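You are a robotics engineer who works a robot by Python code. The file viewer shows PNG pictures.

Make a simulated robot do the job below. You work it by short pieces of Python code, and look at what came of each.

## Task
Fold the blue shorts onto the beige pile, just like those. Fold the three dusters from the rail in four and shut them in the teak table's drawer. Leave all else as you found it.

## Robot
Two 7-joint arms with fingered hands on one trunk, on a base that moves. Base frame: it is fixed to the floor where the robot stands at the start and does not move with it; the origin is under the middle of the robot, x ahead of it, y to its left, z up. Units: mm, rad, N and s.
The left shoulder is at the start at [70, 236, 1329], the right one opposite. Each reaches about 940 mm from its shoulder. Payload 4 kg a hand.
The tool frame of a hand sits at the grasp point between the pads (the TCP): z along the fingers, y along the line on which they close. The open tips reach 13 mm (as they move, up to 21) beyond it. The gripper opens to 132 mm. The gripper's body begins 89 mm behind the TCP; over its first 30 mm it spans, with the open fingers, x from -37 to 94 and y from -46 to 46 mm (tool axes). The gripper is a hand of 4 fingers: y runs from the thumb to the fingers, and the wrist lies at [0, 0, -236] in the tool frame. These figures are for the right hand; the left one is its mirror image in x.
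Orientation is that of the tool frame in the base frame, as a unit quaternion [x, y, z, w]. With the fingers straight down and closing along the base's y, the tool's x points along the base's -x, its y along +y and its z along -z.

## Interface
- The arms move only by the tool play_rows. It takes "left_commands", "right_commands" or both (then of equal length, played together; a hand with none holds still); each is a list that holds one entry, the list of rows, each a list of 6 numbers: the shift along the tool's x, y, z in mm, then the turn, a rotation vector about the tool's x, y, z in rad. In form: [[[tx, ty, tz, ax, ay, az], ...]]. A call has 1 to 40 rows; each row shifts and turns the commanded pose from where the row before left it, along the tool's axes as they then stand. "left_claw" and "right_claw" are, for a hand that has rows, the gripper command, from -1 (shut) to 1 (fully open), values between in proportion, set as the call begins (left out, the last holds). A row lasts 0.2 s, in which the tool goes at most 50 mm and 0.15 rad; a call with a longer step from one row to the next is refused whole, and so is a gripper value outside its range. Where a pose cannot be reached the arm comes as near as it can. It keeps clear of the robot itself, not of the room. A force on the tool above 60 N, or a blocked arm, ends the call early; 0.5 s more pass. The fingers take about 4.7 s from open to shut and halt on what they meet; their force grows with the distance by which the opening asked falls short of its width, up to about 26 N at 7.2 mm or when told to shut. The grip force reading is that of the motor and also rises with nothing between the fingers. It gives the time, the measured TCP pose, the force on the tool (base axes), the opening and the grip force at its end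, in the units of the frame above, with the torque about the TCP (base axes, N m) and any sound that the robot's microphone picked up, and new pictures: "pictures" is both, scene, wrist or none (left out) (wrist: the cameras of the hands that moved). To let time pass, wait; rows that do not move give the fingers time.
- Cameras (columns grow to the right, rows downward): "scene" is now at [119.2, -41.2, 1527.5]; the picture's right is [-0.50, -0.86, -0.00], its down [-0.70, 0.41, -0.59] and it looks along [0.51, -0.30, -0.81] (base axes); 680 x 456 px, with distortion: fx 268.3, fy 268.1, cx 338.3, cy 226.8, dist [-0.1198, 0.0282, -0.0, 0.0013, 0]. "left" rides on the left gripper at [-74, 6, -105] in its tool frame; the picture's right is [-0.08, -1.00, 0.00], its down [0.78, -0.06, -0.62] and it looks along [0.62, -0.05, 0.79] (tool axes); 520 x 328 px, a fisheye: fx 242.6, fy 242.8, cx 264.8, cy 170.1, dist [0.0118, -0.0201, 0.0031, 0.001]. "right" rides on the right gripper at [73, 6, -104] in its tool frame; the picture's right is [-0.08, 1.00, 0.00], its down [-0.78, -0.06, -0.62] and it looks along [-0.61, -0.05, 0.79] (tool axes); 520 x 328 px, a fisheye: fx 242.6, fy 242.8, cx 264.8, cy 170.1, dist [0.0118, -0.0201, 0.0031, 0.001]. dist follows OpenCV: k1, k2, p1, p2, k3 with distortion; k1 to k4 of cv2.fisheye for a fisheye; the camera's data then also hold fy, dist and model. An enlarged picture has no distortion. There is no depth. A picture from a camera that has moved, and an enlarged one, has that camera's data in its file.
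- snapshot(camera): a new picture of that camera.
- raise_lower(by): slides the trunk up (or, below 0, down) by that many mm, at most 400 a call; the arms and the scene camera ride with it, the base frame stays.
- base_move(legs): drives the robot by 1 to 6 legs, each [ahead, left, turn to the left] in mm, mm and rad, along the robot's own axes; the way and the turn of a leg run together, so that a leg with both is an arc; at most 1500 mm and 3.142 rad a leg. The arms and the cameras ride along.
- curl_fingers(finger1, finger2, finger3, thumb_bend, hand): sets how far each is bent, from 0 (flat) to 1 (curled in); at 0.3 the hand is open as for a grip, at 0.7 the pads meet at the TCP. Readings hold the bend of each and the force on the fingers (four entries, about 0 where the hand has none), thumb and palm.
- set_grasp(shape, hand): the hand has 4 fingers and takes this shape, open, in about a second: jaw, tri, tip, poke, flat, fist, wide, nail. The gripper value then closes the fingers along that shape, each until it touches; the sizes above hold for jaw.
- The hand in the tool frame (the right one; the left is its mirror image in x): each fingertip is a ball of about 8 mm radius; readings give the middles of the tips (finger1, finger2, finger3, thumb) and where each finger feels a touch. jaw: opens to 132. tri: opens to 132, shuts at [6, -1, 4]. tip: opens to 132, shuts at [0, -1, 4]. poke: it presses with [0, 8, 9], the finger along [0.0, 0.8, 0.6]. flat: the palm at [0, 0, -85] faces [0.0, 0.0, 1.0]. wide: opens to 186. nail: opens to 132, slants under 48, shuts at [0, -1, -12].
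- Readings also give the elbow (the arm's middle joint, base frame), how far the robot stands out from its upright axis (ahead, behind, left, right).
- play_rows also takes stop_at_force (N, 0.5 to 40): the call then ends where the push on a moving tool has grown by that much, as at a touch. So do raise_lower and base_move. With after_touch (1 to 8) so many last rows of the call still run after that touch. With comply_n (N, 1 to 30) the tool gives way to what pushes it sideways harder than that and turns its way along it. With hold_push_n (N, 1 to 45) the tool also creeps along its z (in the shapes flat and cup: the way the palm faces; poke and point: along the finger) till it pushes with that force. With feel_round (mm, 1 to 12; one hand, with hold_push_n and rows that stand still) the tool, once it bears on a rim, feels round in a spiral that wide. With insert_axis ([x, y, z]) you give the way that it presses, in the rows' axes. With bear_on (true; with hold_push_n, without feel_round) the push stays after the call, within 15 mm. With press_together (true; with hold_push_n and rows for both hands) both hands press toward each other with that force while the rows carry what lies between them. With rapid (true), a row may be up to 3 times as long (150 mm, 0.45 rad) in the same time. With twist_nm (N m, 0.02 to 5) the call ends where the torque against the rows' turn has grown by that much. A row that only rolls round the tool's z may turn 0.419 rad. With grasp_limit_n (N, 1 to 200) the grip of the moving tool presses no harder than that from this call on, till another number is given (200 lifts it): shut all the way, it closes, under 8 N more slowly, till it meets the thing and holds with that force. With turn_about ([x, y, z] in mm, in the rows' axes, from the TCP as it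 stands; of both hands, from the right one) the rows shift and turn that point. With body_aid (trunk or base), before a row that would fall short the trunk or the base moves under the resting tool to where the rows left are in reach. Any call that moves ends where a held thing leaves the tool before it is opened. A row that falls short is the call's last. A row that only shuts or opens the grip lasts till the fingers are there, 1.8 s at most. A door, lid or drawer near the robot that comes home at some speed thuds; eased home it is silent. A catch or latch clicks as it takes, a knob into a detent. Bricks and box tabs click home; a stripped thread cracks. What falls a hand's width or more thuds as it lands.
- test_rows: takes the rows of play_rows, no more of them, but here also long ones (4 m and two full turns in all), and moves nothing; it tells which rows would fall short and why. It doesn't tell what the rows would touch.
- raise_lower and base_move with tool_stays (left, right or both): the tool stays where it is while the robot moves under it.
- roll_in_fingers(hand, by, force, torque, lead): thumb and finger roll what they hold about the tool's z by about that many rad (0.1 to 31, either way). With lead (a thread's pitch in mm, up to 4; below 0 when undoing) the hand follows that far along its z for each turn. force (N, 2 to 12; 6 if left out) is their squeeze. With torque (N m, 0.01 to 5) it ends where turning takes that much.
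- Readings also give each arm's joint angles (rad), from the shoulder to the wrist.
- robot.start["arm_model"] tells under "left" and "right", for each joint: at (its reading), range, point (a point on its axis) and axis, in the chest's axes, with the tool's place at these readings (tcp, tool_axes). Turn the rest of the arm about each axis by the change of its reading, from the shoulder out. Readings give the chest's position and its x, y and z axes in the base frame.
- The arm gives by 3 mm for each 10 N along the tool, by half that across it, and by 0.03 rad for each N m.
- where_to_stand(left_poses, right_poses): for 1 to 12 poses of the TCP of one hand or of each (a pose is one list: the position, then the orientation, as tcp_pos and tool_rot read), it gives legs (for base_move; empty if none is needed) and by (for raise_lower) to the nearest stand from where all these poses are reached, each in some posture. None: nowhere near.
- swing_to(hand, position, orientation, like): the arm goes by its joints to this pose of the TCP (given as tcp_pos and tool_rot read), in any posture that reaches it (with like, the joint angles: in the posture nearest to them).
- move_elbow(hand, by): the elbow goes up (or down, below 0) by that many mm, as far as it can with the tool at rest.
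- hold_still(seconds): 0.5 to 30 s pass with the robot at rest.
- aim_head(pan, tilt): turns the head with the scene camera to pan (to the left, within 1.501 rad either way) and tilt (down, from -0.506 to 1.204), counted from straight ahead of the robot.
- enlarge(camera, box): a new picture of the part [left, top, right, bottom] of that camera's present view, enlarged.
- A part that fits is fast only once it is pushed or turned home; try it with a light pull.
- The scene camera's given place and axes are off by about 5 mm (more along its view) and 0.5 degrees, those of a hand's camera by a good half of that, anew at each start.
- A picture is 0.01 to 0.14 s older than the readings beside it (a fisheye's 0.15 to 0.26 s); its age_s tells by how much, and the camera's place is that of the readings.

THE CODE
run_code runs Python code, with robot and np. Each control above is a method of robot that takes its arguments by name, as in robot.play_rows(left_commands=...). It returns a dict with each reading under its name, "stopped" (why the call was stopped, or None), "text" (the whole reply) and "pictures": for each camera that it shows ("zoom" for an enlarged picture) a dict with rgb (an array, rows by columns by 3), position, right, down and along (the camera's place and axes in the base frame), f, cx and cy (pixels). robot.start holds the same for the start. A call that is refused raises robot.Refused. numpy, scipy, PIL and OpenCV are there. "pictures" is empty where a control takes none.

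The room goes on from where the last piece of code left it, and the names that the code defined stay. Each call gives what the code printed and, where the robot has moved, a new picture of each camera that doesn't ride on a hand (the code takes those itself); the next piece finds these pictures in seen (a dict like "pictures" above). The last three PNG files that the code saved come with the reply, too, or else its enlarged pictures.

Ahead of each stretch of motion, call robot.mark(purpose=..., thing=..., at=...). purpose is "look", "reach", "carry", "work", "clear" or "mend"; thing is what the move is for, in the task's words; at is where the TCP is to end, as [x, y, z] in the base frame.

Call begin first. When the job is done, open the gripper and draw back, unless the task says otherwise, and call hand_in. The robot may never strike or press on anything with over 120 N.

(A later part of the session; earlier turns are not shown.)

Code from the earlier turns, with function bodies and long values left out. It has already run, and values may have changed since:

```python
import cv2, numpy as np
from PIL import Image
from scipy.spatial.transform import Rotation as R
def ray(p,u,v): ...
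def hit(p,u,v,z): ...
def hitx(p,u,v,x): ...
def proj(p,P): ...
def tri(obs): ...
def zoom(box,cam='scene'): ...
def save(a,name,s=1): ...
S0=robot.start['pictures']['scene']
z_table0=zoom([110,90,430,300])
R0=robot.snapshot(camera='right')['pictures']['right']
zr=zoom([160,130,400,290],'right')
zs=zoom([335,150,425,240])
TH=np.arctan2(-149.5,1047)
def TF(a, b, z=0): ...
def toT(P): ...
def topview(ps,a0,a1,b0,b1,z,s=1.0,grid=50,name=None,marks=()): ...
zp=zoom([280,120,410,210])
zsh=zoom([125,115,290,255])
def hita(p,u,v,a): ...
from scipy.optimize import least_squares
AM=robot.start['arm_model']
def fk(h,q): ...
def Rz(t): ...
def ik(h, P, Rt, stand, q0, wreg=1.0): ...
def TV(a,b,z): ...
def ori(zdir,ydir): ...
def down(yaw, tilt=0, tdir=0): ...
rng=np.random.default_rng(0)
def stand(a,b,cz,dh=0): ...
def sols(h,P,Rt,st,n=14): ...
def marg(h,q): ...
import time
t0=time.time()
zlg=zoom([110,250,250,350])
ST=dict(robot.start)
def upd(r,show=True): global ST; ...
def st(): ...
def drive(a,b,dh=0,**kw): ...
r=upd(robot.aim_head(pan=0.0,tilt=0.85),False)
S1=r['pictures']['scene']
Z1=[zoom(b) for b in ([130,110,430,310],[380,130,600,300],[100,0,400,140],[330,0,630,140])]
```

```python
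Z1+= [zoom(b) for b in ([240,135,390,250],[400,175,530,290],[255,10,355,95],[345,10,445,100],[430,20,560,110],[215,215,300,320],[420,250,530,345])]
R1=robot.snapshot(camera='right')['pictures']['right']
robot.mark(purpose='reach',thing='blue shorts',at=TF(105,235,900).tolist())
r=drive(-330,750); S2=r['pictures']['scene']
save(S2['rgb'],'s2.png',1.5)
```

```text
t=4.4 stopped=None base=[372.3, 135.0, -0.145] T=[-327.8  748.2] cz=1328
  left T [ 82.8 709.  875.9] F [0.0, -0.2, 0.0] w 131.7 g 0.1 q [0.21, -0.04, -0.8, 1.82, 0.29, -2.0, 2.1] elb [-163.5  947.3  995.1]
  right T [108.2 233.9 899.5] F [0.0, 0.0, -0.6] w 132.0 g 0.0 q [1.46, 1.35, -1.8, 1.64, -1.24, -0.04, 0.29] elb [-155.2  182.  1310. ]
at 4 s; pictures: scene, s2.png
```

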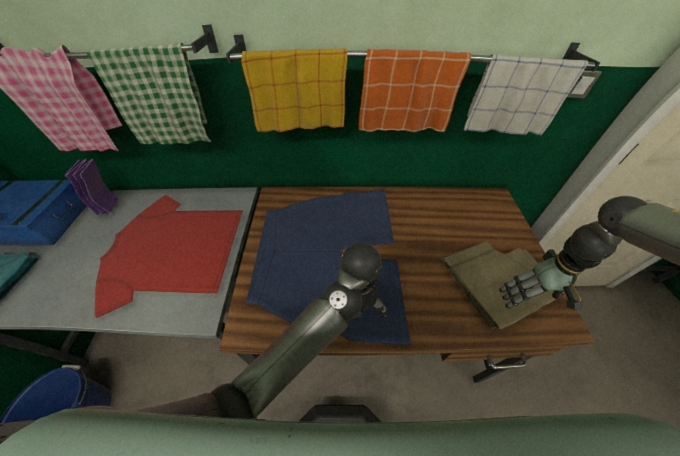

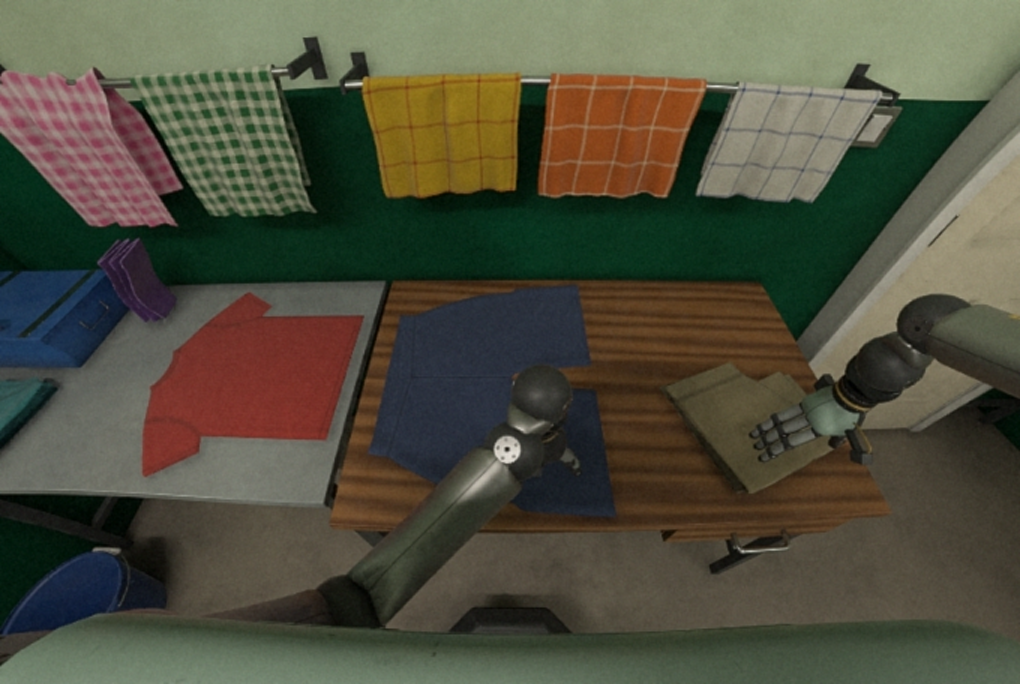

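```python
Z2=[zoom(b) for b in ([210,170,430,360],[390,170,610,385],[215,35,365,140],[345,35,485,140],[455,35,610,145])]
R2=robot.snapshot(camera='right')['pictures']['right']; L2=robot.snapshot(camera='left')['pictures']['left']
zT=790
t0_=topview([S0,z_table0,zp,zsh],-50,750,-80,1150,zT,1.0,grid=0)
t1_=topview([S1]+Z1[:2]+Z1[4:6],-50,750,-80,1150,zT,1.0,grid=0)
t2_=topview([S2]+Z2[:2],-50,750,-80,1150,zT,1.0,grid=0)
g=lambda x: cv2.cvtColor(x,cv2.COLOR_RGB2GRAY)
save(np.clip(np.stack([g(t1_),g(t2_),g(t2_)],-1)*2.0,0,255),'ov12.png')
save(np.clip(np.stack([g(t0_),g(t1_),g(t1_)],-1)*2.0,0,255),'ov01.png')
save(np.vstack([R2['rgb'],L2['rgb']]),'hands.png',1.5)
```

```text
at 4 s; pictures: ov12.png, ov01.png, hands.png
```

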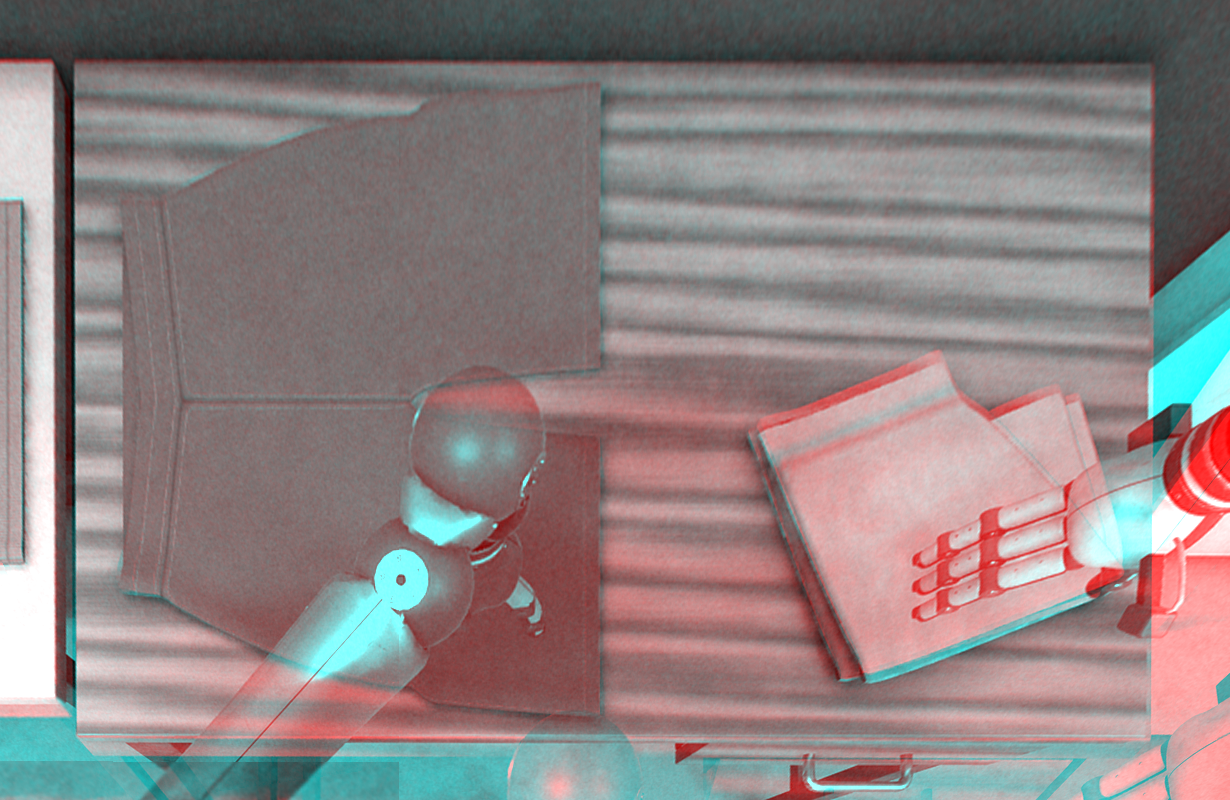

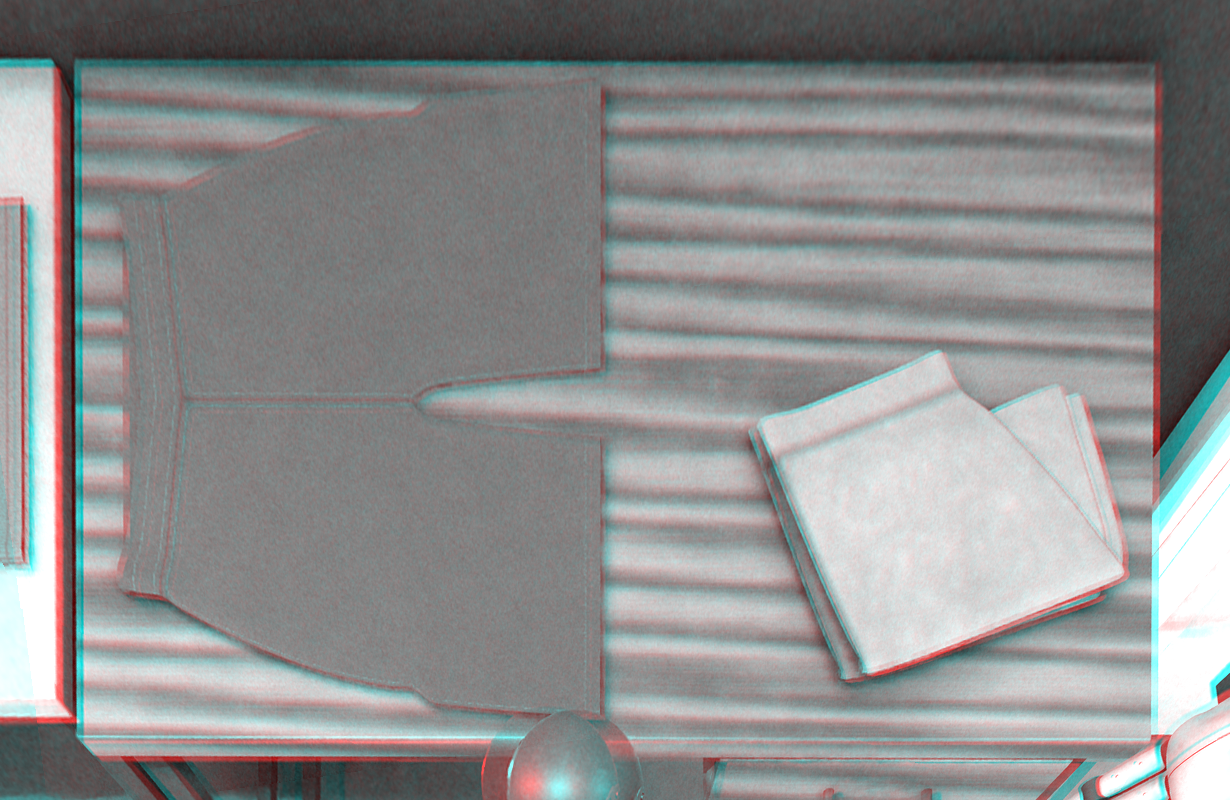

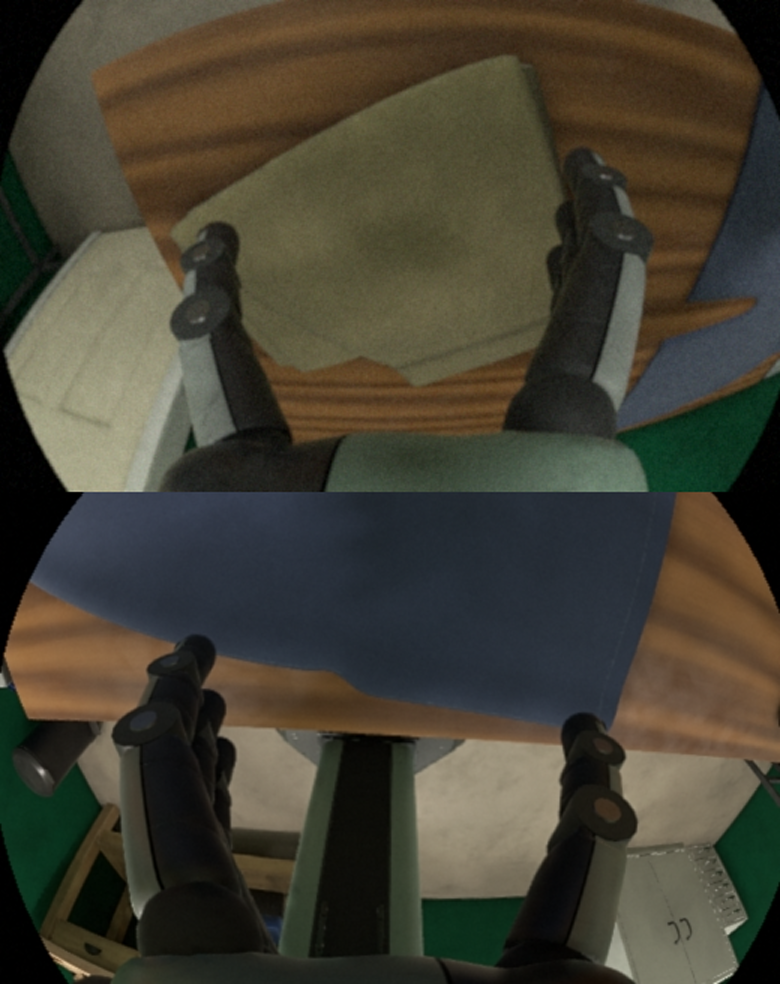

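```python
topview([R2],-50,450,-80,800,790,1.3,name='a.png');
topview([L2],-50,250,450,1100,790,1.6,name='b.png');
topview([S2]+Z2[:2],-50,720,-50,1120,790,1.0,name='c.png');
```

```text
at 4 s; pictures: a.png, b.png, c.png
```

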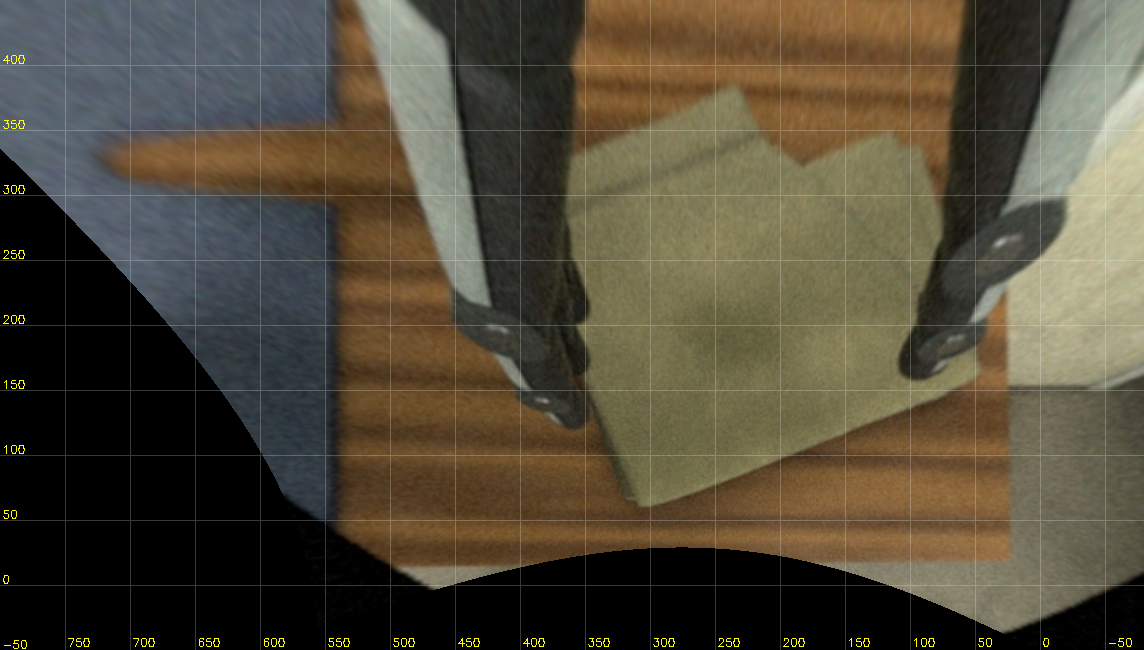

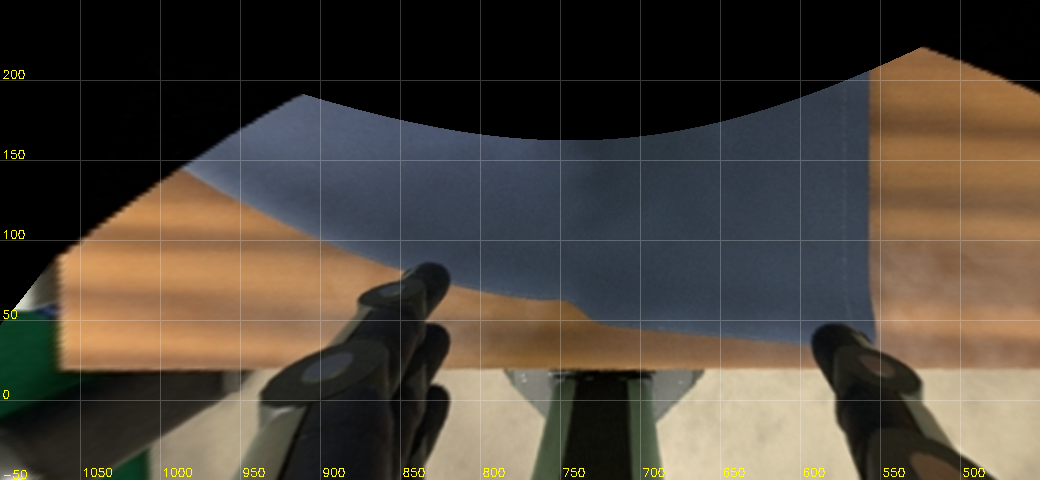

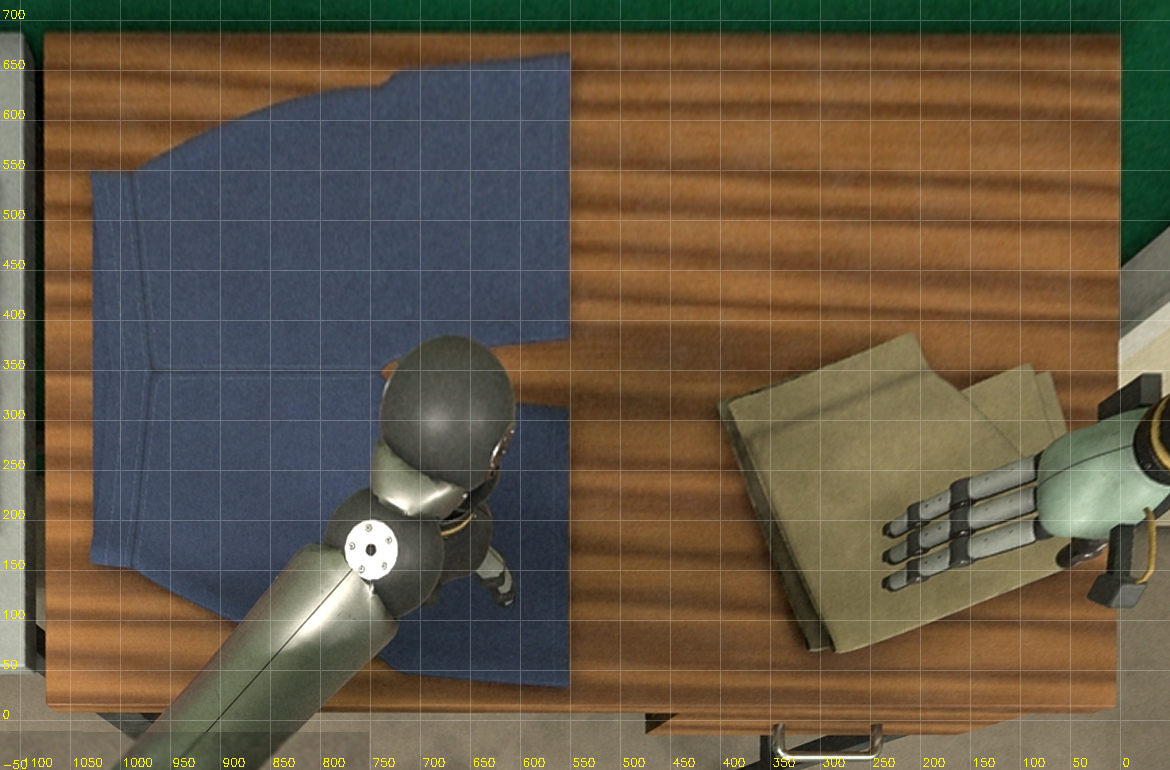

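```python
zR2=[zoom(b,'right') for b in ([40,20,200,180],[400,100,520,260])]
zL2=[zoom(b,'left') for b in ([150,60,300,200],[330,80,470,220],[0,80,110,200])]
views={'S0':[S0,z_table0,zp,zsh],'S1':[S1]+Z1[:2]+Z1[4:6],'S2':[S2]+Z2[:2],'R2':[R2]+zR2,'L2':[L2]+zL2,'R0':[R0,zr]}
zt=780
feat={'FR':(19,-3),'FL':(17,1081),'BL':(700,1083),'BR':(698,-7),'crotch':(356,738),'nho':(39,548),'nhi':(321,548),'fhi':(389,548),'fho':(680,548),'jog':(66,733),'fw':(561,1032),'nw':(164,1032)}
rows=[]
for vn,ps in views.items():
    row=[]
    for fn,(a,b) in feat.items():
        im=topview(ps,a-30,a+30,b-30,b+30,zt,1.6,grid=0).astype(float)
        im=np.clip(im*(130/max(im.mean(),20)),0,255).astype(np.uint8)
        for k in (16,48,80):
            im[k,::4]=255; im[::4,k]=255
        im=cv2.copyMakeBorder(im,1,1,1,1,cv2.BORDER_CONSTANT,value=(0,0,0))
        row.append(im)
    rows.append(np.hstack(row))
save(np.vstack(rows),'feat.png')
```

```text
at 4 s; pictures: feat.png
```

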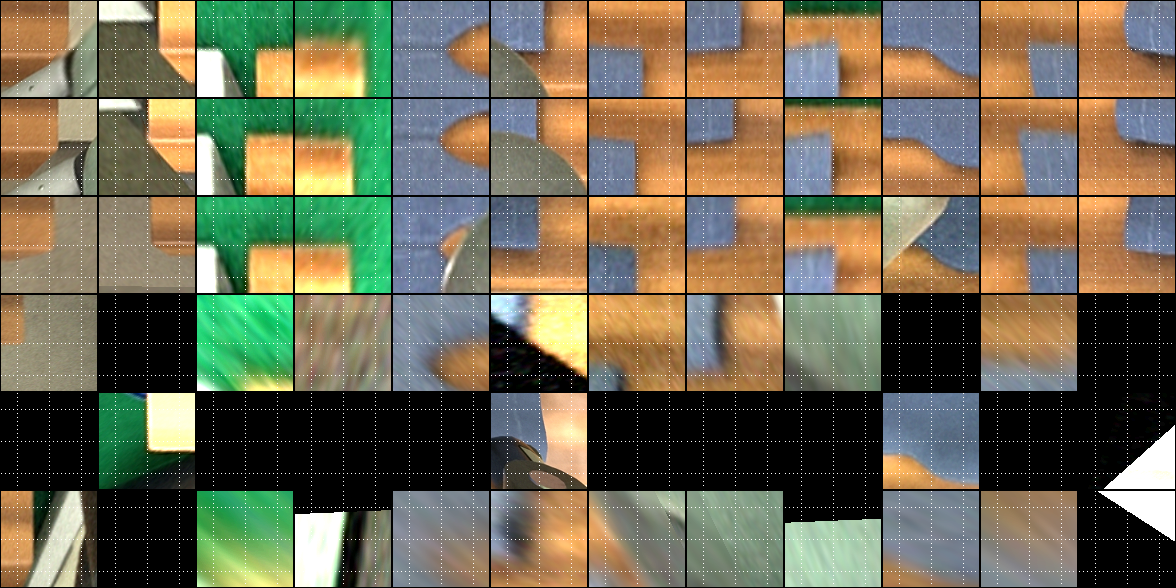

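```python
fn=list(feat); vn=list(views)
picks={'S0':dict(FR=(68,47),FL=(160,47),BL=(257,49),BR=(363,40),crotch=(447,48),nho=(544,50),nhi=(643,48),fhi=(741,48),fho=(839,42),fw=(1028,44),nw=(1127,53)),
'S1':dict(FR=(58,148),FL=(149,139),BL=(246,137),BR=(353,141),crotch=(441,139),nhi=(636,141),fhi=(733,140),fho=(831,132),fw=(1020,131),nw=(1118,140)),
'S2':dict(FR=(53,248),FL=(152,243),BL=(249,246),BR=(351,245),crotch=(441,245),nho=(538,248),nhi=(636,246),fhi=(734,245),fho=(835,244),fw=(1029,245),nw=(1126,248)),
'R2':dict(FR=(24,343),crotch=(430,366),nhi=(622,368),fhi=(722,368)),
'L2':dict(FL=(147,451),nho=(547,458)),'R0':dict(FR=(33,535))}
OBS=[]  # (camname, pic, name, dir in camera axes, sigma rad)
def axes(p): return np.stack([p['right'],p['down'],p['along']],1).astype(float)
def addobs(cam,p,name,d,sig): OBS.append((cam,p,name,axes(p).T@(d/np.linalg.norm(d)),sig))
for v,d in picks.items():
    p=views[v][0]
    for f,(x,y) in d.items():
        a=feat[f][0]-(y-(98*vn.index(v)+49))/1.6; b=feat[f][1]-(x-(98*fn.index(f)+49))/1.6
        addobs(v[0],p,f,TF(a,b,zt)-p['position'],0.0012 if v[0]=='S' else 0.003)
addobs('R',R0,'footR',ray(R0,484/2,154/2)[1],0.004); addobs('S',S0,'footR',ray(z_table0,574,386)[1],0.002)
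addobs('R',R0,'footL',ray(R0,881/2,210/2)[1],0.005); addobs('S',S0,'footL',TF(55,1044,0)-S0['position'],0.002)
addobs('R',R0,'hR',ray(zr,288,183)[1],0.003); addobs('S',S0,'hR',ray(zs,286,329)[1],0.0015)
addobs('R',R0,'hL',ray(zr,403,188)[1],0.003); addobs('S',S0,'hL',ray(zs,158,371)[1],0.0015)
addobs('R',R0,'dBR',ray(zr,154,147)[1],0.003); addobs('S',S0,'dBR',ray(zs,419,323)[1],0.0015)
def runBA():
    names=sorted({o[2] for o in OBS}); X0=[]
    for n in names:
        A=np.zeros((3,3));b=np.zeros(3)
        for o in OBS:
            if o[2]==n:
                d=axes(o[1])@o[3]; M=np.eye(3)-np.outer(d,d); A+=M; b+=M@o[1]['position']
        X0.append(np.linalg.solve(A+1e-9*np.eye(3),b))
    ci={'S':0,'R':1,'L':2}
    def f(x):
        m=x[:18].reshape(3,6); z=x[18]; X=dict(zip(names,x[19:].reshape(-1,3))); res=[]
        for cam,p,n,d,sg in OBS:
            e=m[ci[cam]]; Ax=axes(p); o=p['position']+Ax@e[:3]; Ax2=Ax@R.from_rotvec(e[3:]).as_matrix()
            v=Ax2.T@(X[n]-o); v/=np.linalg.norm(v); res+=list((v-d)/sg)
        res+=list(m[0]/[4,4,7,.007,.007,.007])+list(m[1]/[4,4,5,.007,.007,.007])+list(m[2]/[4,4,5,.007,.007,.007])
        for n in names:
            if n in('FR','FL','BL','BR'): res.append((X[n][2]-z)/0.7)
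            elif n in feat: res.append((X[n][2]-z-3)/1.5)
            elif n.startswith('foot'): res.append(X[n][2]/3)
        return np.array(res)
    s=least_squares(f,np.r_[np.zeros(18),780,np.ravel(X0)],loss='soft_l1',x_scale=np.r_[[1,1,1,.002,.002,.002]*3,np.ones(1+3*len(names))])
    m=s.x[:18].reshape(3,6); print('z',s.x[18],'cost',s.cost)
    for c in range(3): print(np.round(m[c,:3],1),np.round(np.degrees(m[c,3:]),2).tolist())
    X=dict(zip(names,s.x[19:].reshape(-1,3)))
    for n in names: print(n,toT(X[n]))
    print(np.round(np.linalg.norm(s.fun[:3*len(OBS)].reshape(-1,3),axis=1),1))
    return m,s.x[18],X
MOUNT,ZT,XF=runBA()
```

```text
z 777.7719001628152 cost 19.434208610250984
[-3.4  1.1 -2.4] [-0.44, -0.16, -0.19]
[-9.2  0.7 -5.6] [0.19, -0.07, 0.25]
[-4.3 -0.9  5.2] [0.03, -0.17, -0.03]
BL [ 685.6 1085.6  777.7]
BR [688.7  -2.1 777.7]
FL [   9.7 1082.8  777.9]
FR [ 13.5  -3.5 777.9]
crotch [344.7 743.4 780.6]
dBR [ 11.4  51.8 644. ]
fhi [379.2 555.  779.2]
fho [665.9 556.  780.9]
footL [  41.3 1055.2    0.1]
footR [44.3 29.3  0.2]
fw [ 546.4 1038.1  781.1]
hL [ 10.2 293.1 695.2]
hR [ 10.2 182.7 695.5]
nhi [310.  554.8 780.4]
nho [ 29.4 553.4 781. ]
nw [ 151.4 1038.2  781. ]
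[0.9 0.7 0.5 0.4 0.5 0.3 0.4 0.6 0.3 0.8 1.1 0.9 0.3 0.3 0.4 0.5 0.1 0.5 0.6 0.6 0.8 0.6 0.6 0.3 0.5 0.5 0.  0.8 0.4 0.3 1.2 1.6 0.8 0.3 1.1 0.6 0.  0.2 6.8
 0.5 0.4 0.4 0.2 0.2 0.3 0.1 0.1 0.6 0.8]
at 4 s; pictures: none, as the robot has not moved
```

```python
def fix(p,cam='S'):
    if p.get('fixed'): return p
    e=MOUNT[{'S':0,'R':1,'L':2}[cam]]; Ax=axes(p); q=dict(p)
    q['position']=p['position']+Ax@e[:3]; A2=Ax@R.from_rotvec(e[3:]).as_matrix()
    q['right'],q['down'],q['along']=A2.T; q['fixed']=True
    return q
def fzoom(box,cam='scene'): return fix(zoom(box,cam),cam[0].upper())
def fsnap(cam='scene'): return fix(robot.snapshot(camera=cam)['pictures'][cam],cam[0].upper())
def frontview(ps,a,b0,b1,z0,z1,s=1.0,grid=50,name=None):
    H=int((z1-z0)*s);W=int((b1-b0)*s)
    zz=z1-(np.arange(H)+.5)/s; bb=b1-(np.arange(W)+.5)/s
    Zg,B=np.meshgrid(zz,bb,indexing='ij')
    P=np.stack([591+a*np.cos(TH)-B*np.sin(TH), -652+a*np.sin(TH)+B*np.cos(TH), Zg],-1).reshape(-1,3)
    out=np.zeros((H,W,3),np.uint8)
    for p in ps:
        uv=proj(p,P).reshape(H,W,2).astype(np.float32)
        im=cv2.remap(np.ascontiguousarray(p['rgb']),uv[...,0],uv[...,1],cv2.INTER_CUBIC)
        h,w=p['rgb'].shape[:2]
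        m=(uv[...,0]>=1)&(uv[...,0]<w-2)&(uv[...,1]>=1)&(uv[...,1]<h-2); out[m]=im[m]
    out=np.clip(out.astype(float)*1.35,0,255).astype(np.uint8)
    if grid:
        ov=out.copy()
        for z in np.arange(np.ceil(z0/grid)*grid,z1,grid):
            y=int((z1-z)*s); cv2.line(ov,(0,y),(W,y),(255,255,255),1)
        for b in np.arange(np.ceil(b0/grid)*grid,b1,grid):
            x=int((b1-b)*s); cv2.line(ov,(x,0),(x,H),(255,255,255),1)
        out=cv2.addWeighted(ov,0.22,out,0.78,0)
        for z in np.arange(np.ceil(z0/grid)*grid,z1,grid): cv2.putText(out,str(int(z)),(2,int((z1-z)*s)-2),cv2.FONT_HERSHEY_SIMPLEX,0.38,(255,255,0),1)
        for b in np.arange(np.ceil(b0/grid)*grid,b1,grid): cv2.putText(out,str(int(b)),(int((b1-b)*s)+2,H-4),cv2.FONT_HERSHEY_SIMPLEX,0.38,(255,255,0),1)
    if name: save(out,name)
    return out
V1=[fix(p) for p in [S1]+Z1[2:4]+Z1[6:9]]; V2=[fix(p) for p in [S2]+Z2[2:]]
best=[]
for a in range(520,700,10):
    f1=frontview(V1,a,0,1100,1050,1400,0.7,grid=0).astype(float); f2=frontview(V2,a,0,1100,1050,1400,0.7,grid=0).astype(float)
    best.append((a,round(np.abs(f1-f2)[20:70].mean(),1),round(np.abs(f1-f2)[70:130].mean(),1),round(np.abs(f1-f2)[130:210].mean(),1)))
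print(best)
save(np.vstack([frontview(V1,570,-80,1120,1050,1420,1),frontview(V2,570,-80,1120,1050,1420,1)]),'fv.png')
```

```text
[(520, np.float64(31.5), np.float64(25.5), np.float64(21.4)), (530, np.float64(28.4), np.float64(24.0), np.float64(19.4)), (540, np.float64(25.4), np.float64(22.3), np.float64(17.2)), (550, np.float64(22.2), np.float64(19.8), np.float64(14.5)), (560, np.float64(18.1), np.float64(15.9), np.float64(10.4)), (570, np.float64(14.0), np.float64(12.4), np.float64(8.1)), (580, np.float64(15.9), np.float64(15.6), np.float64(13.0)), (590, np.float64(17.4), np.float64(16.7), np.float64(16.4)), (600, np.float64(18.9), np.float64(18.4), np.float64(18.3)), (610, np.float64(20.2), np.float64(19.8), np.float64(19.3)), (620, np.float64(20.8), np.float64(21.3), np.float64(20.2)), (630, np.float64(21.4), np.float64(22.7), np.float64(21.5)), (640, np.float64(21.5), np.float64(24.2), np.float64(23.1)), (650, np.float64(20.9), np.float64(25.7), np.float64(24.8)), (660, np.float64(20.3), np.float64(27.1), np.float64(26.1)), (670, np.float64(19.7), np.float64(27.7), np.float64(27.0)), (680, np.float64(19.0), np.float64(28.1), np.float64(27.8)), (690, np.float64(18.2), np.float64(28.8), np.float64(28.5))]
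at 4 s; pictures: fv.png
```

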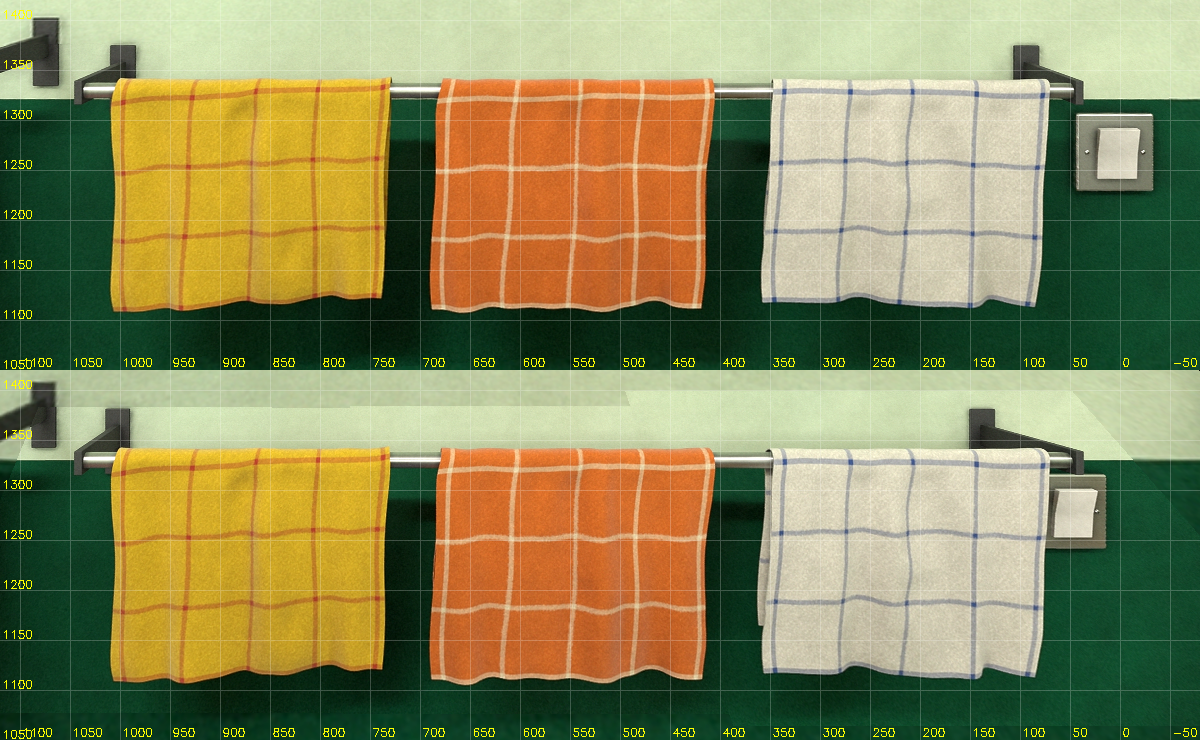

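```python
zb1=fzoom([435,230,525,310]); zb2=fzoom([470,270,560,340]); zb3=fzoom([170,200,380,290],'right')
```

```text
at 4 s; pictures: 048_zoom.png, 049_zoom.png, 050_zoom.png
```

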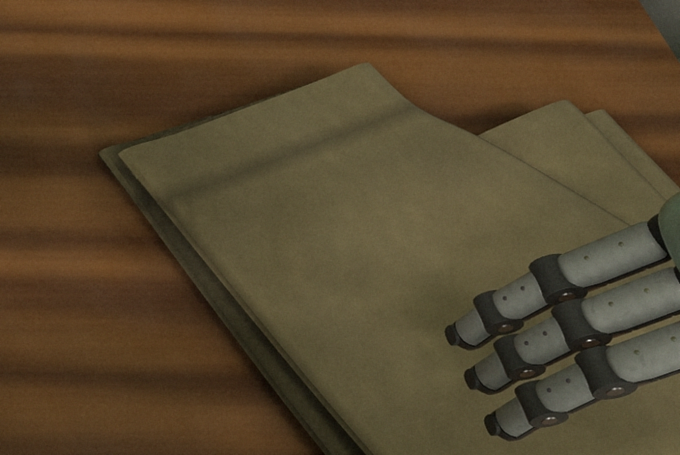

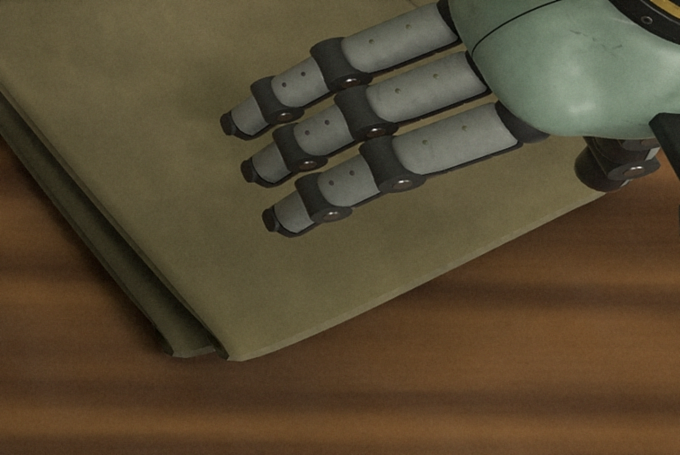

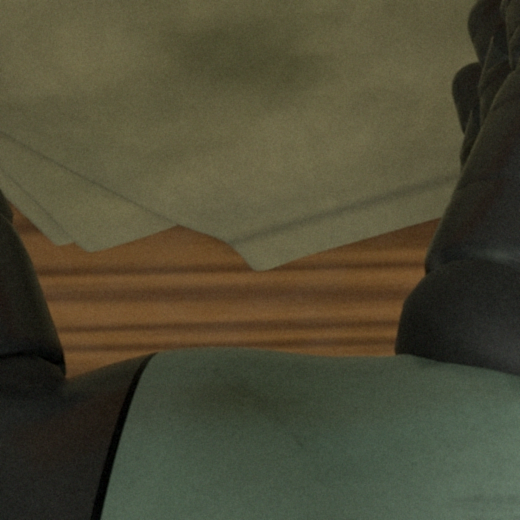

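```python
F0=[fix(S0),fix(zp)]; F1=[fix(S1),fix(Z1[5])]; F2=[fix(S2),fix(Z2[1]),zb1]; FR2=[fix(R2,'R'),zb3]
topview(F1,20,420,0,450,795,1.4,name='a.png');topview(F2,20,420,0,450,795,1.4,name='b.png');topview(FR2,20,420,0,450,795,1.4,name='c.png');topview(F0,20,420,0,450,795,1.4,name='d.png')
im=lambda n: np.array(Image.open(n))
save(np.vstack([np.hstack([im('a.png'),im('b.png')]),np.hstack([im('c.png'),im('d.png')])]),'pile.png')
import os
for n in 'abcd': os.remove(n+'.png')
```

```text
at 4 s; pictures: pile.png
```

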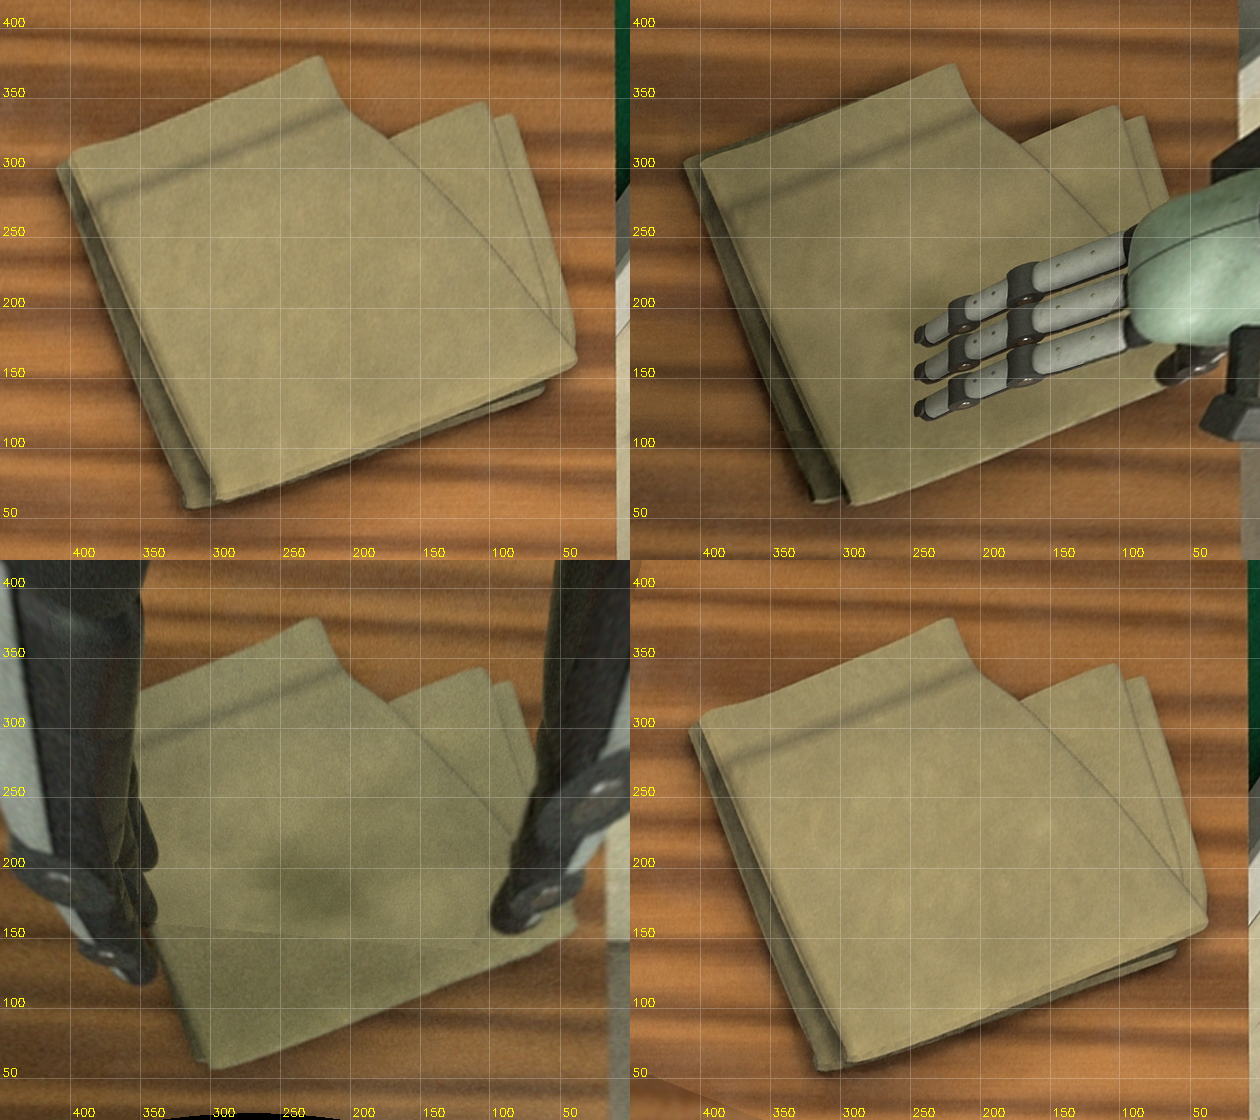

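```python
from scipy.spatial.transform import Slerp
from scipy.interpolate import PchipInterpolator
ZT=778.0
def pose(h): return np.array(ST[h+'_tcp_pos'],float), R.from_quat(ST[h+'_tool_rot']).as_matrix()
def path(h,wps,start=None):
    # smooth curve through waypoints [(pos,R),...], equal parameter per waypoint
    p0,R0_=start or pose(h)
    P=np.array([p0]+[w[0] for w in wps]); Rs=R.from_matrix([R0_]+[w[1] for w in wps])
    return P,Rs
def plan(wl=None,wr=None,v=45,w=0.13,ease=True,n=None,smooth=True,start={}):
    H={h:path(h,x,start.get(h)) for h,x in(('left',wl),('right',wr)) if x}
    m=len(next(iter(H.values()))[0])
    seg=np.zeros(m-1)
    for P,Rs in H.values():
        seg=np.maximum(seg,np.linalg.norm(np.diff(P,axis=0),axis=1)/v)
        seg=np.maximum(seg,(Rs[:-1].inv()*Rs[1:]).magnitude()/w)
    t=np.r_[0,np.cumsum(np.maximum(seg,1e-3))]
    N=n or max(1,int(np.ceil(t[-1]))+(2 if ease else 0))
    while True:
        if ease and N>3:
            wt=np.ones(N); wt[0]=wt[-1]=0.4; wt[1]=wt[-2]=0.8
        else: wt=np.ones(N)
        s=np.r_[0,np.cumsum(wt)]/wt.sum()*t[-1]; s[-1]=t[-1]; out={}; ok=True; traj={}
        for h,(P,Rs) in H.items():
            Pp=PchipInterpolator(t,P)(s) if (smooth and m>2) else np.stack([np.interp(s,t,P[:,k]) for k in range(3)],1)
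            Rr=Slerp(t,Rs)(s); M=Rr.as_matrix()
            rows=[np.r_[M[i].T@(Pp[i+1]-Pp[i]),(Rr[i].inv()*Rr[i+1]).as_rotvec()] for i in range(N)]
            if max(np.linalg.norm(r[:3]) for r in rows)>49.5 or max(np.linalg.norm(r[3:]) for r in rows)>0.148: ok=False
            out[h+'_commands']=[[[float(x) for x in r] for r in rows]]; traj[h]=(Pp,M)
        if ok: break
        N+=1
    global TRAJ; TRAJ=traj
    return out
def test(c):
    n=len(next(iter(c.values()))[0])
    if n>40: print('too many rows',n); c={k:[v[0][:40]] for k,v in c.items()}
    r=robot.test_rows(**c); print(n,'rows:',r['text'][:900]); return r
def play(c,show=True,**kw):
    n=len(next(iter(c.values()))[0])
    for i in range(0,n,40):
        r=robot.play_rows(**{k:[v[0][i:i+40]] for k,v in c.items()},**kw); upd(r,False)
        if r['stopped']: break
    if show: st()
    first=r['text'].split('time:')[0].strip()
    if first: print('   >>',first[:500])
    return r
def claw(w): return float(np.clip(w/66-1,-1,1))
robot.mark(purpose='reach',thing='blue shorts',at=TF(45,590,800).tolist())
r=upd(robot.set_grasp(shape='tip',hand='right'),False); print(r['right_fingertips'],r['right_bend'],r['right_width'])
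r=upd(robot.set_grasp(shape='tip',hand='left'),False); print(r['left_fingertips'],r['left_bend'],r['left_width'])
wl=[(TF(125,870,885),down(5,10)),(TF(158,998,835),down(-90,20))]
wr=[(TF(70,430,890),down(94,10)),(TF(36,596,835),down(90,20))]
c=plan(wl,wr); test(c)
```

```text
[[22.6, 97.4, -7.7], [0.5, 73.6, 5.6], [-22.7, 97.8, -8.5], [-0.6, -76.1, 4.4]] [0.05, 0.3, 0.05, 0.25] 132.0
[[-23.1, 98.9, -8.6], [0.3, 74.3, 4.9], [23.1, 99.2, -9.3], [0.0, -76.0, 2.9]] [0.05, 0.3, 0.05, 0.24] 132.0
27 rows: every row is in reach
left fingertips at the last pose, as now bent (base frame): [[849.0, 220.0, 836.0], [879.0, 242.0, 831.0], [892.0, 214.0, 852.0], [899.0, 390.0, 833.0]]
right fingertips at the last pose, as now bent (base frame): [[699.0, 39.0, 838.0], [722.0, 7.0, 830.0], [742.0, 33.0, 854.0], [701.0, -141.0, 831.0]]
at 6 s; pictures: scene
```

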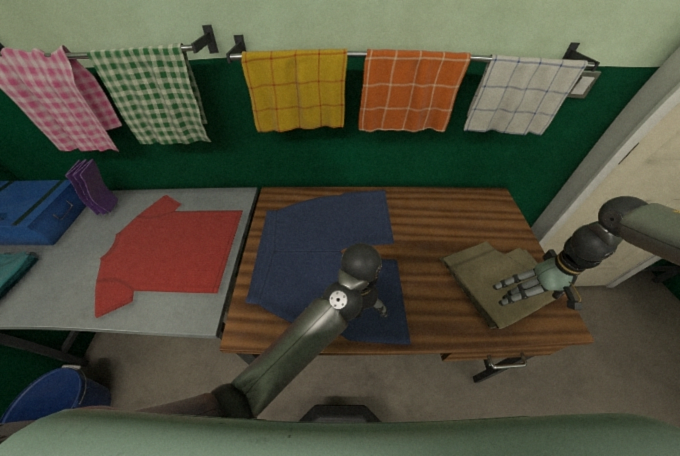

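```python
r=play(c,left_claw=claw(60),right_claw=claw(60),pictures='both')
print(r['left_fingertips'],r['right_fingertips'])
def tips(h):
    p,Rm=pose(h); return np.array([toT(p+Rm@np.array(t)) for t in ST[h+'_fingertips']])
print(tips('left'),tips('right'))
PL=fix(r['pictures']['left'],'L'); PR=fix(r['pictures']['right'],'R'); PS=fix(r['pictures']['scene'])
save(np.hstack([PL['rgb'],PR['rgb']]),'hands.png',1.3)
a_=topview([PL],100,300,880,1100,781,2.2,name='a.png',marks=[tips('left')[i][:2] for i in (1,3)]);b_=topview([PR],-20,180,490,710,781,2.2,name='b.png',marks=[tips('right')[i][:2] for i in (1,3)])
save(np.hstack([im('a.png'),im('b.png')]),'tv.png'); os.remove('a.png'); os.remove('b.png')
```

```text
t=12.7 stopped=None base=[372.3, 135.0, -0.145] T=[-327.8  748.2] cz=1328
  left T [157.5 999.4 835.3] F [0.2, -0.1, 0.8] w 60.3 g 0.0 q [-0.09, -0.09, 0.26, 2.0, -0.75, -1.54, -1.08] elb [-257.5  961.4  981. ]
  right T [ 35.9 597.3 834.1] F [0.7, 0.0, -0.2] w 60.6 g 0.1 q [1.18, 0.64, -1.92, 2.22, -1.28, -0.95, 1.54] elb [   9.7  328.4 1205.1]
[[-22.8, 100.9, -10.9], [0.0, 37.7, 5.1], [23.2, 100.7, -10.3], [-0.5, -40.1, 4.3]] [[23.4, 103.5, -12.6], [0.3, 38.4, 5.1], [-22.8, 103.7, -13.3], [-1.1, -39.7, 4.5]]
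[[ 132.8  898.4  837.6]
 [ 159.4  961.7  830.4]
 [ 176.2  898.7  852.7]
 [ 158.3 1039.5  831.2]] [[ 10.  700.9 837.3]
 [ 37.5 635.6 828.9]
 [ 53.2 701.1 853.6]
 [ 38.3 557.5 830.5]]
at 13 s; pictures: scene, hands.png, tv.png
```

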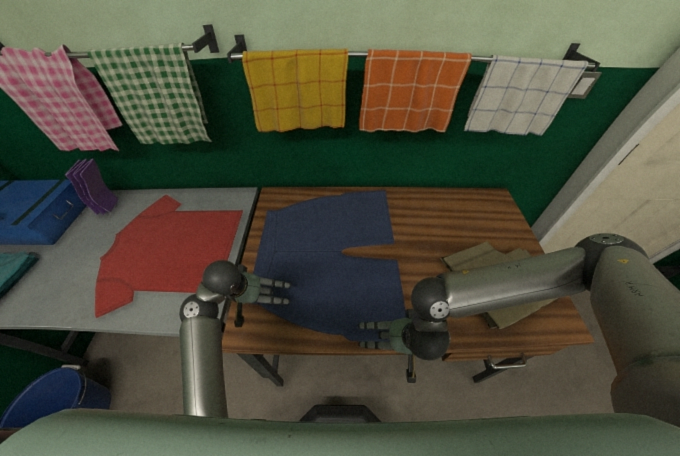

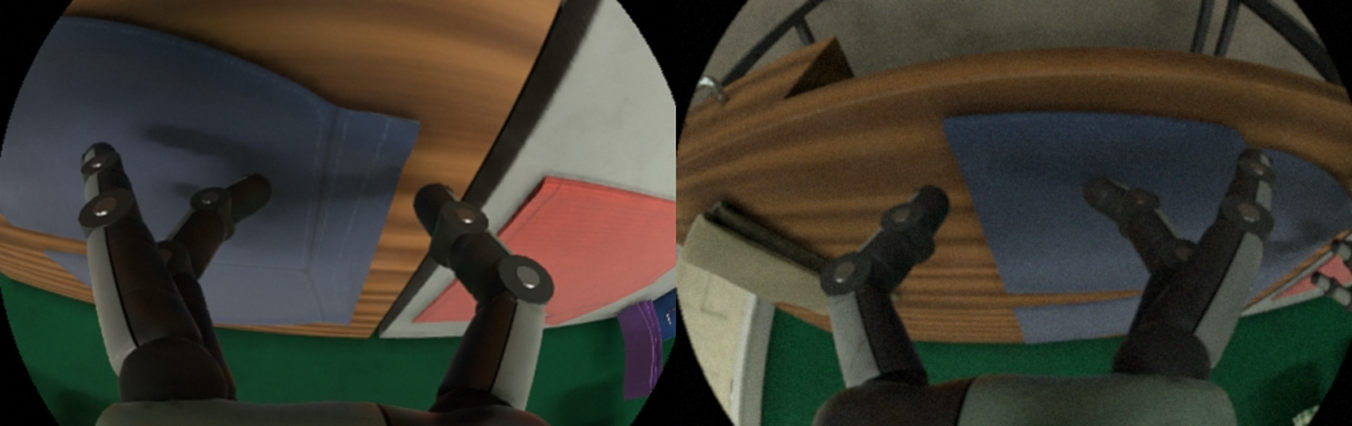

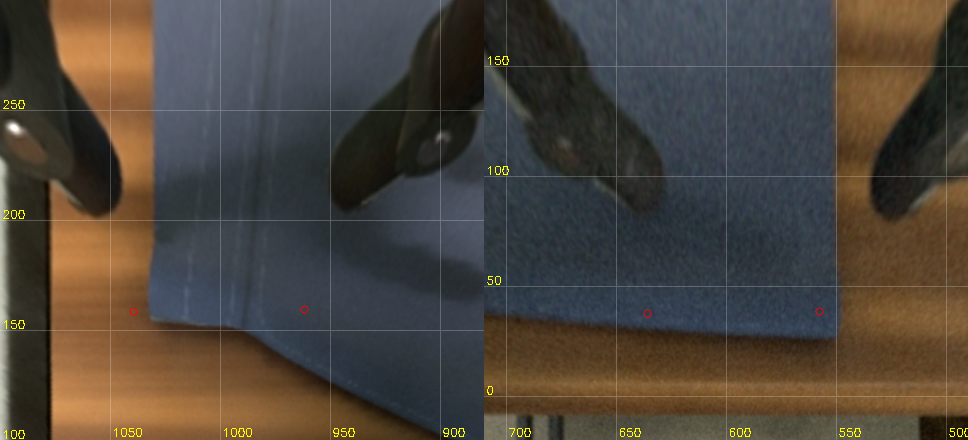

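```python
def still(n,hands=('left','right')): return {h+'_commands':[[[0.]*6]*n] for h in hands}
c=plan([(TF(167,984,801),down(-90,20))],[(TF(41,599,801),down(90,20))],v=20)
play(c)
r=play(still(6),hold_push_n=7,pictures='wrist')
print(ST['left_finger forces'],ST['right_finger forces']); print(tips('left'),tips('right'))
def hands(r,name='hands.png',s=1.3):
    ims=[r['pictures'][h]['rgb'] for h in('left','right') if h in r['pictures']]
    save(np.clip(np.hstack(ims)*1.3,0,255),name,s)
hands(r)
```

```text
t=13.8 stopped=None base=[372.3, 135.0, -0.145] T=[-327.8  748.2] cz=1328
  left T [166.3 984.4 801.3] F [0.4, 0.1, 0.9] w 60.3 g 0.0 q [-0.1, 0.06, 0.09, 1.9, -0.67, -1.41, -0.96] elb [-260.2 1009.4  981. ]
  right T [ 40.1 598.8 801.8] F [0.3, 0.3, -0.4] w 60.6 g 0.0 q [1.12, 0.68, -1.94, 2.14, -1.07, -0.98, 1.31] elb [  -4.2  319.5 1191. ]
t=15.5 stopped=None base=[372.2, 135.0, -0.145] T=[-327.8  748.2] cz=1328
  left T [168.1 984.  798.8] F [-1.5, 0.5, 6.9] w 60.3 g 0.1 q [-0.1, 0.07, 0.08, 1.88, -0.66, -1.4, -0.96] elb [-258.8 1013.5  981. ]
  right T [ 43.1 598.5 795.4] F [-1.1, -0.1, 6.0] w 60.3 g 0.1 q [1.11, 0.68, -1.95, 2.12, -1.0, -0.98, 1.24] elb [  -6.8  316.2 1190.1]
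[0.1, 0.1, 0.0, 0.0, 0.0, 0.1] [0.0, 0.0, 0.1, 0.0, 0.2, 0.0]
[[ 142.4  883.3  801.4]
 [ 169.7  946.3  794.2]
 [ 185.7  883.3  817. ]
 [ 169.3 1024.1  794.4]] [[ 16.1 701.8 800. ]
 [ 44.3 637.  790.8]
 [ 59.3 702.2 816.4]
 [ 46.  558.9 791.2]]
at 16 s; pictures: scene, hands.png
```

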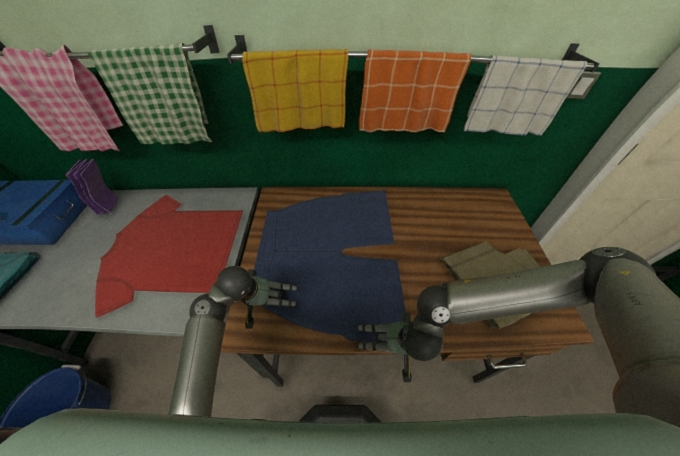

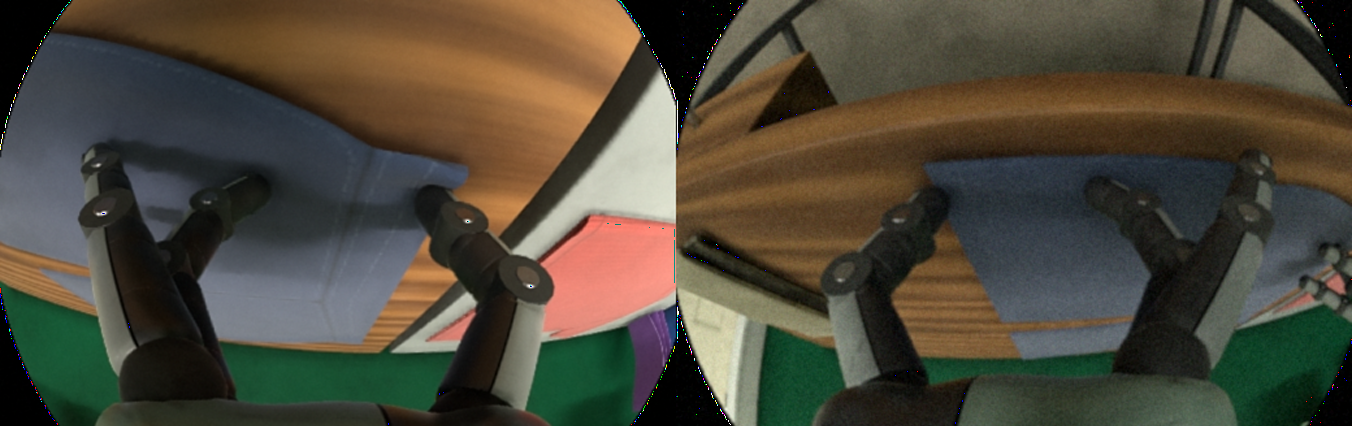

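```python
za=fzoom([140,90,260,210],'right'); zb=fzoom([280,90,400,210],'left')
for z,h in((za,'right'),(zb,'left')):
    p,Rm=pose(h); t=p+Rm@np.array(ST[h+'_fingertips'][3]); print(proj(z,[t,t-[0,0,8]]))
save(np.clip(np.hstack([za['rgb'],zb['rgb']])*2.0,0,255),'z.png')
```

```text
[[333.6 309.5]
 [337.7 267.8]]
[[253.  312.1]
 [244.9 267.5]]
at 16 s; pictures: z.png
```

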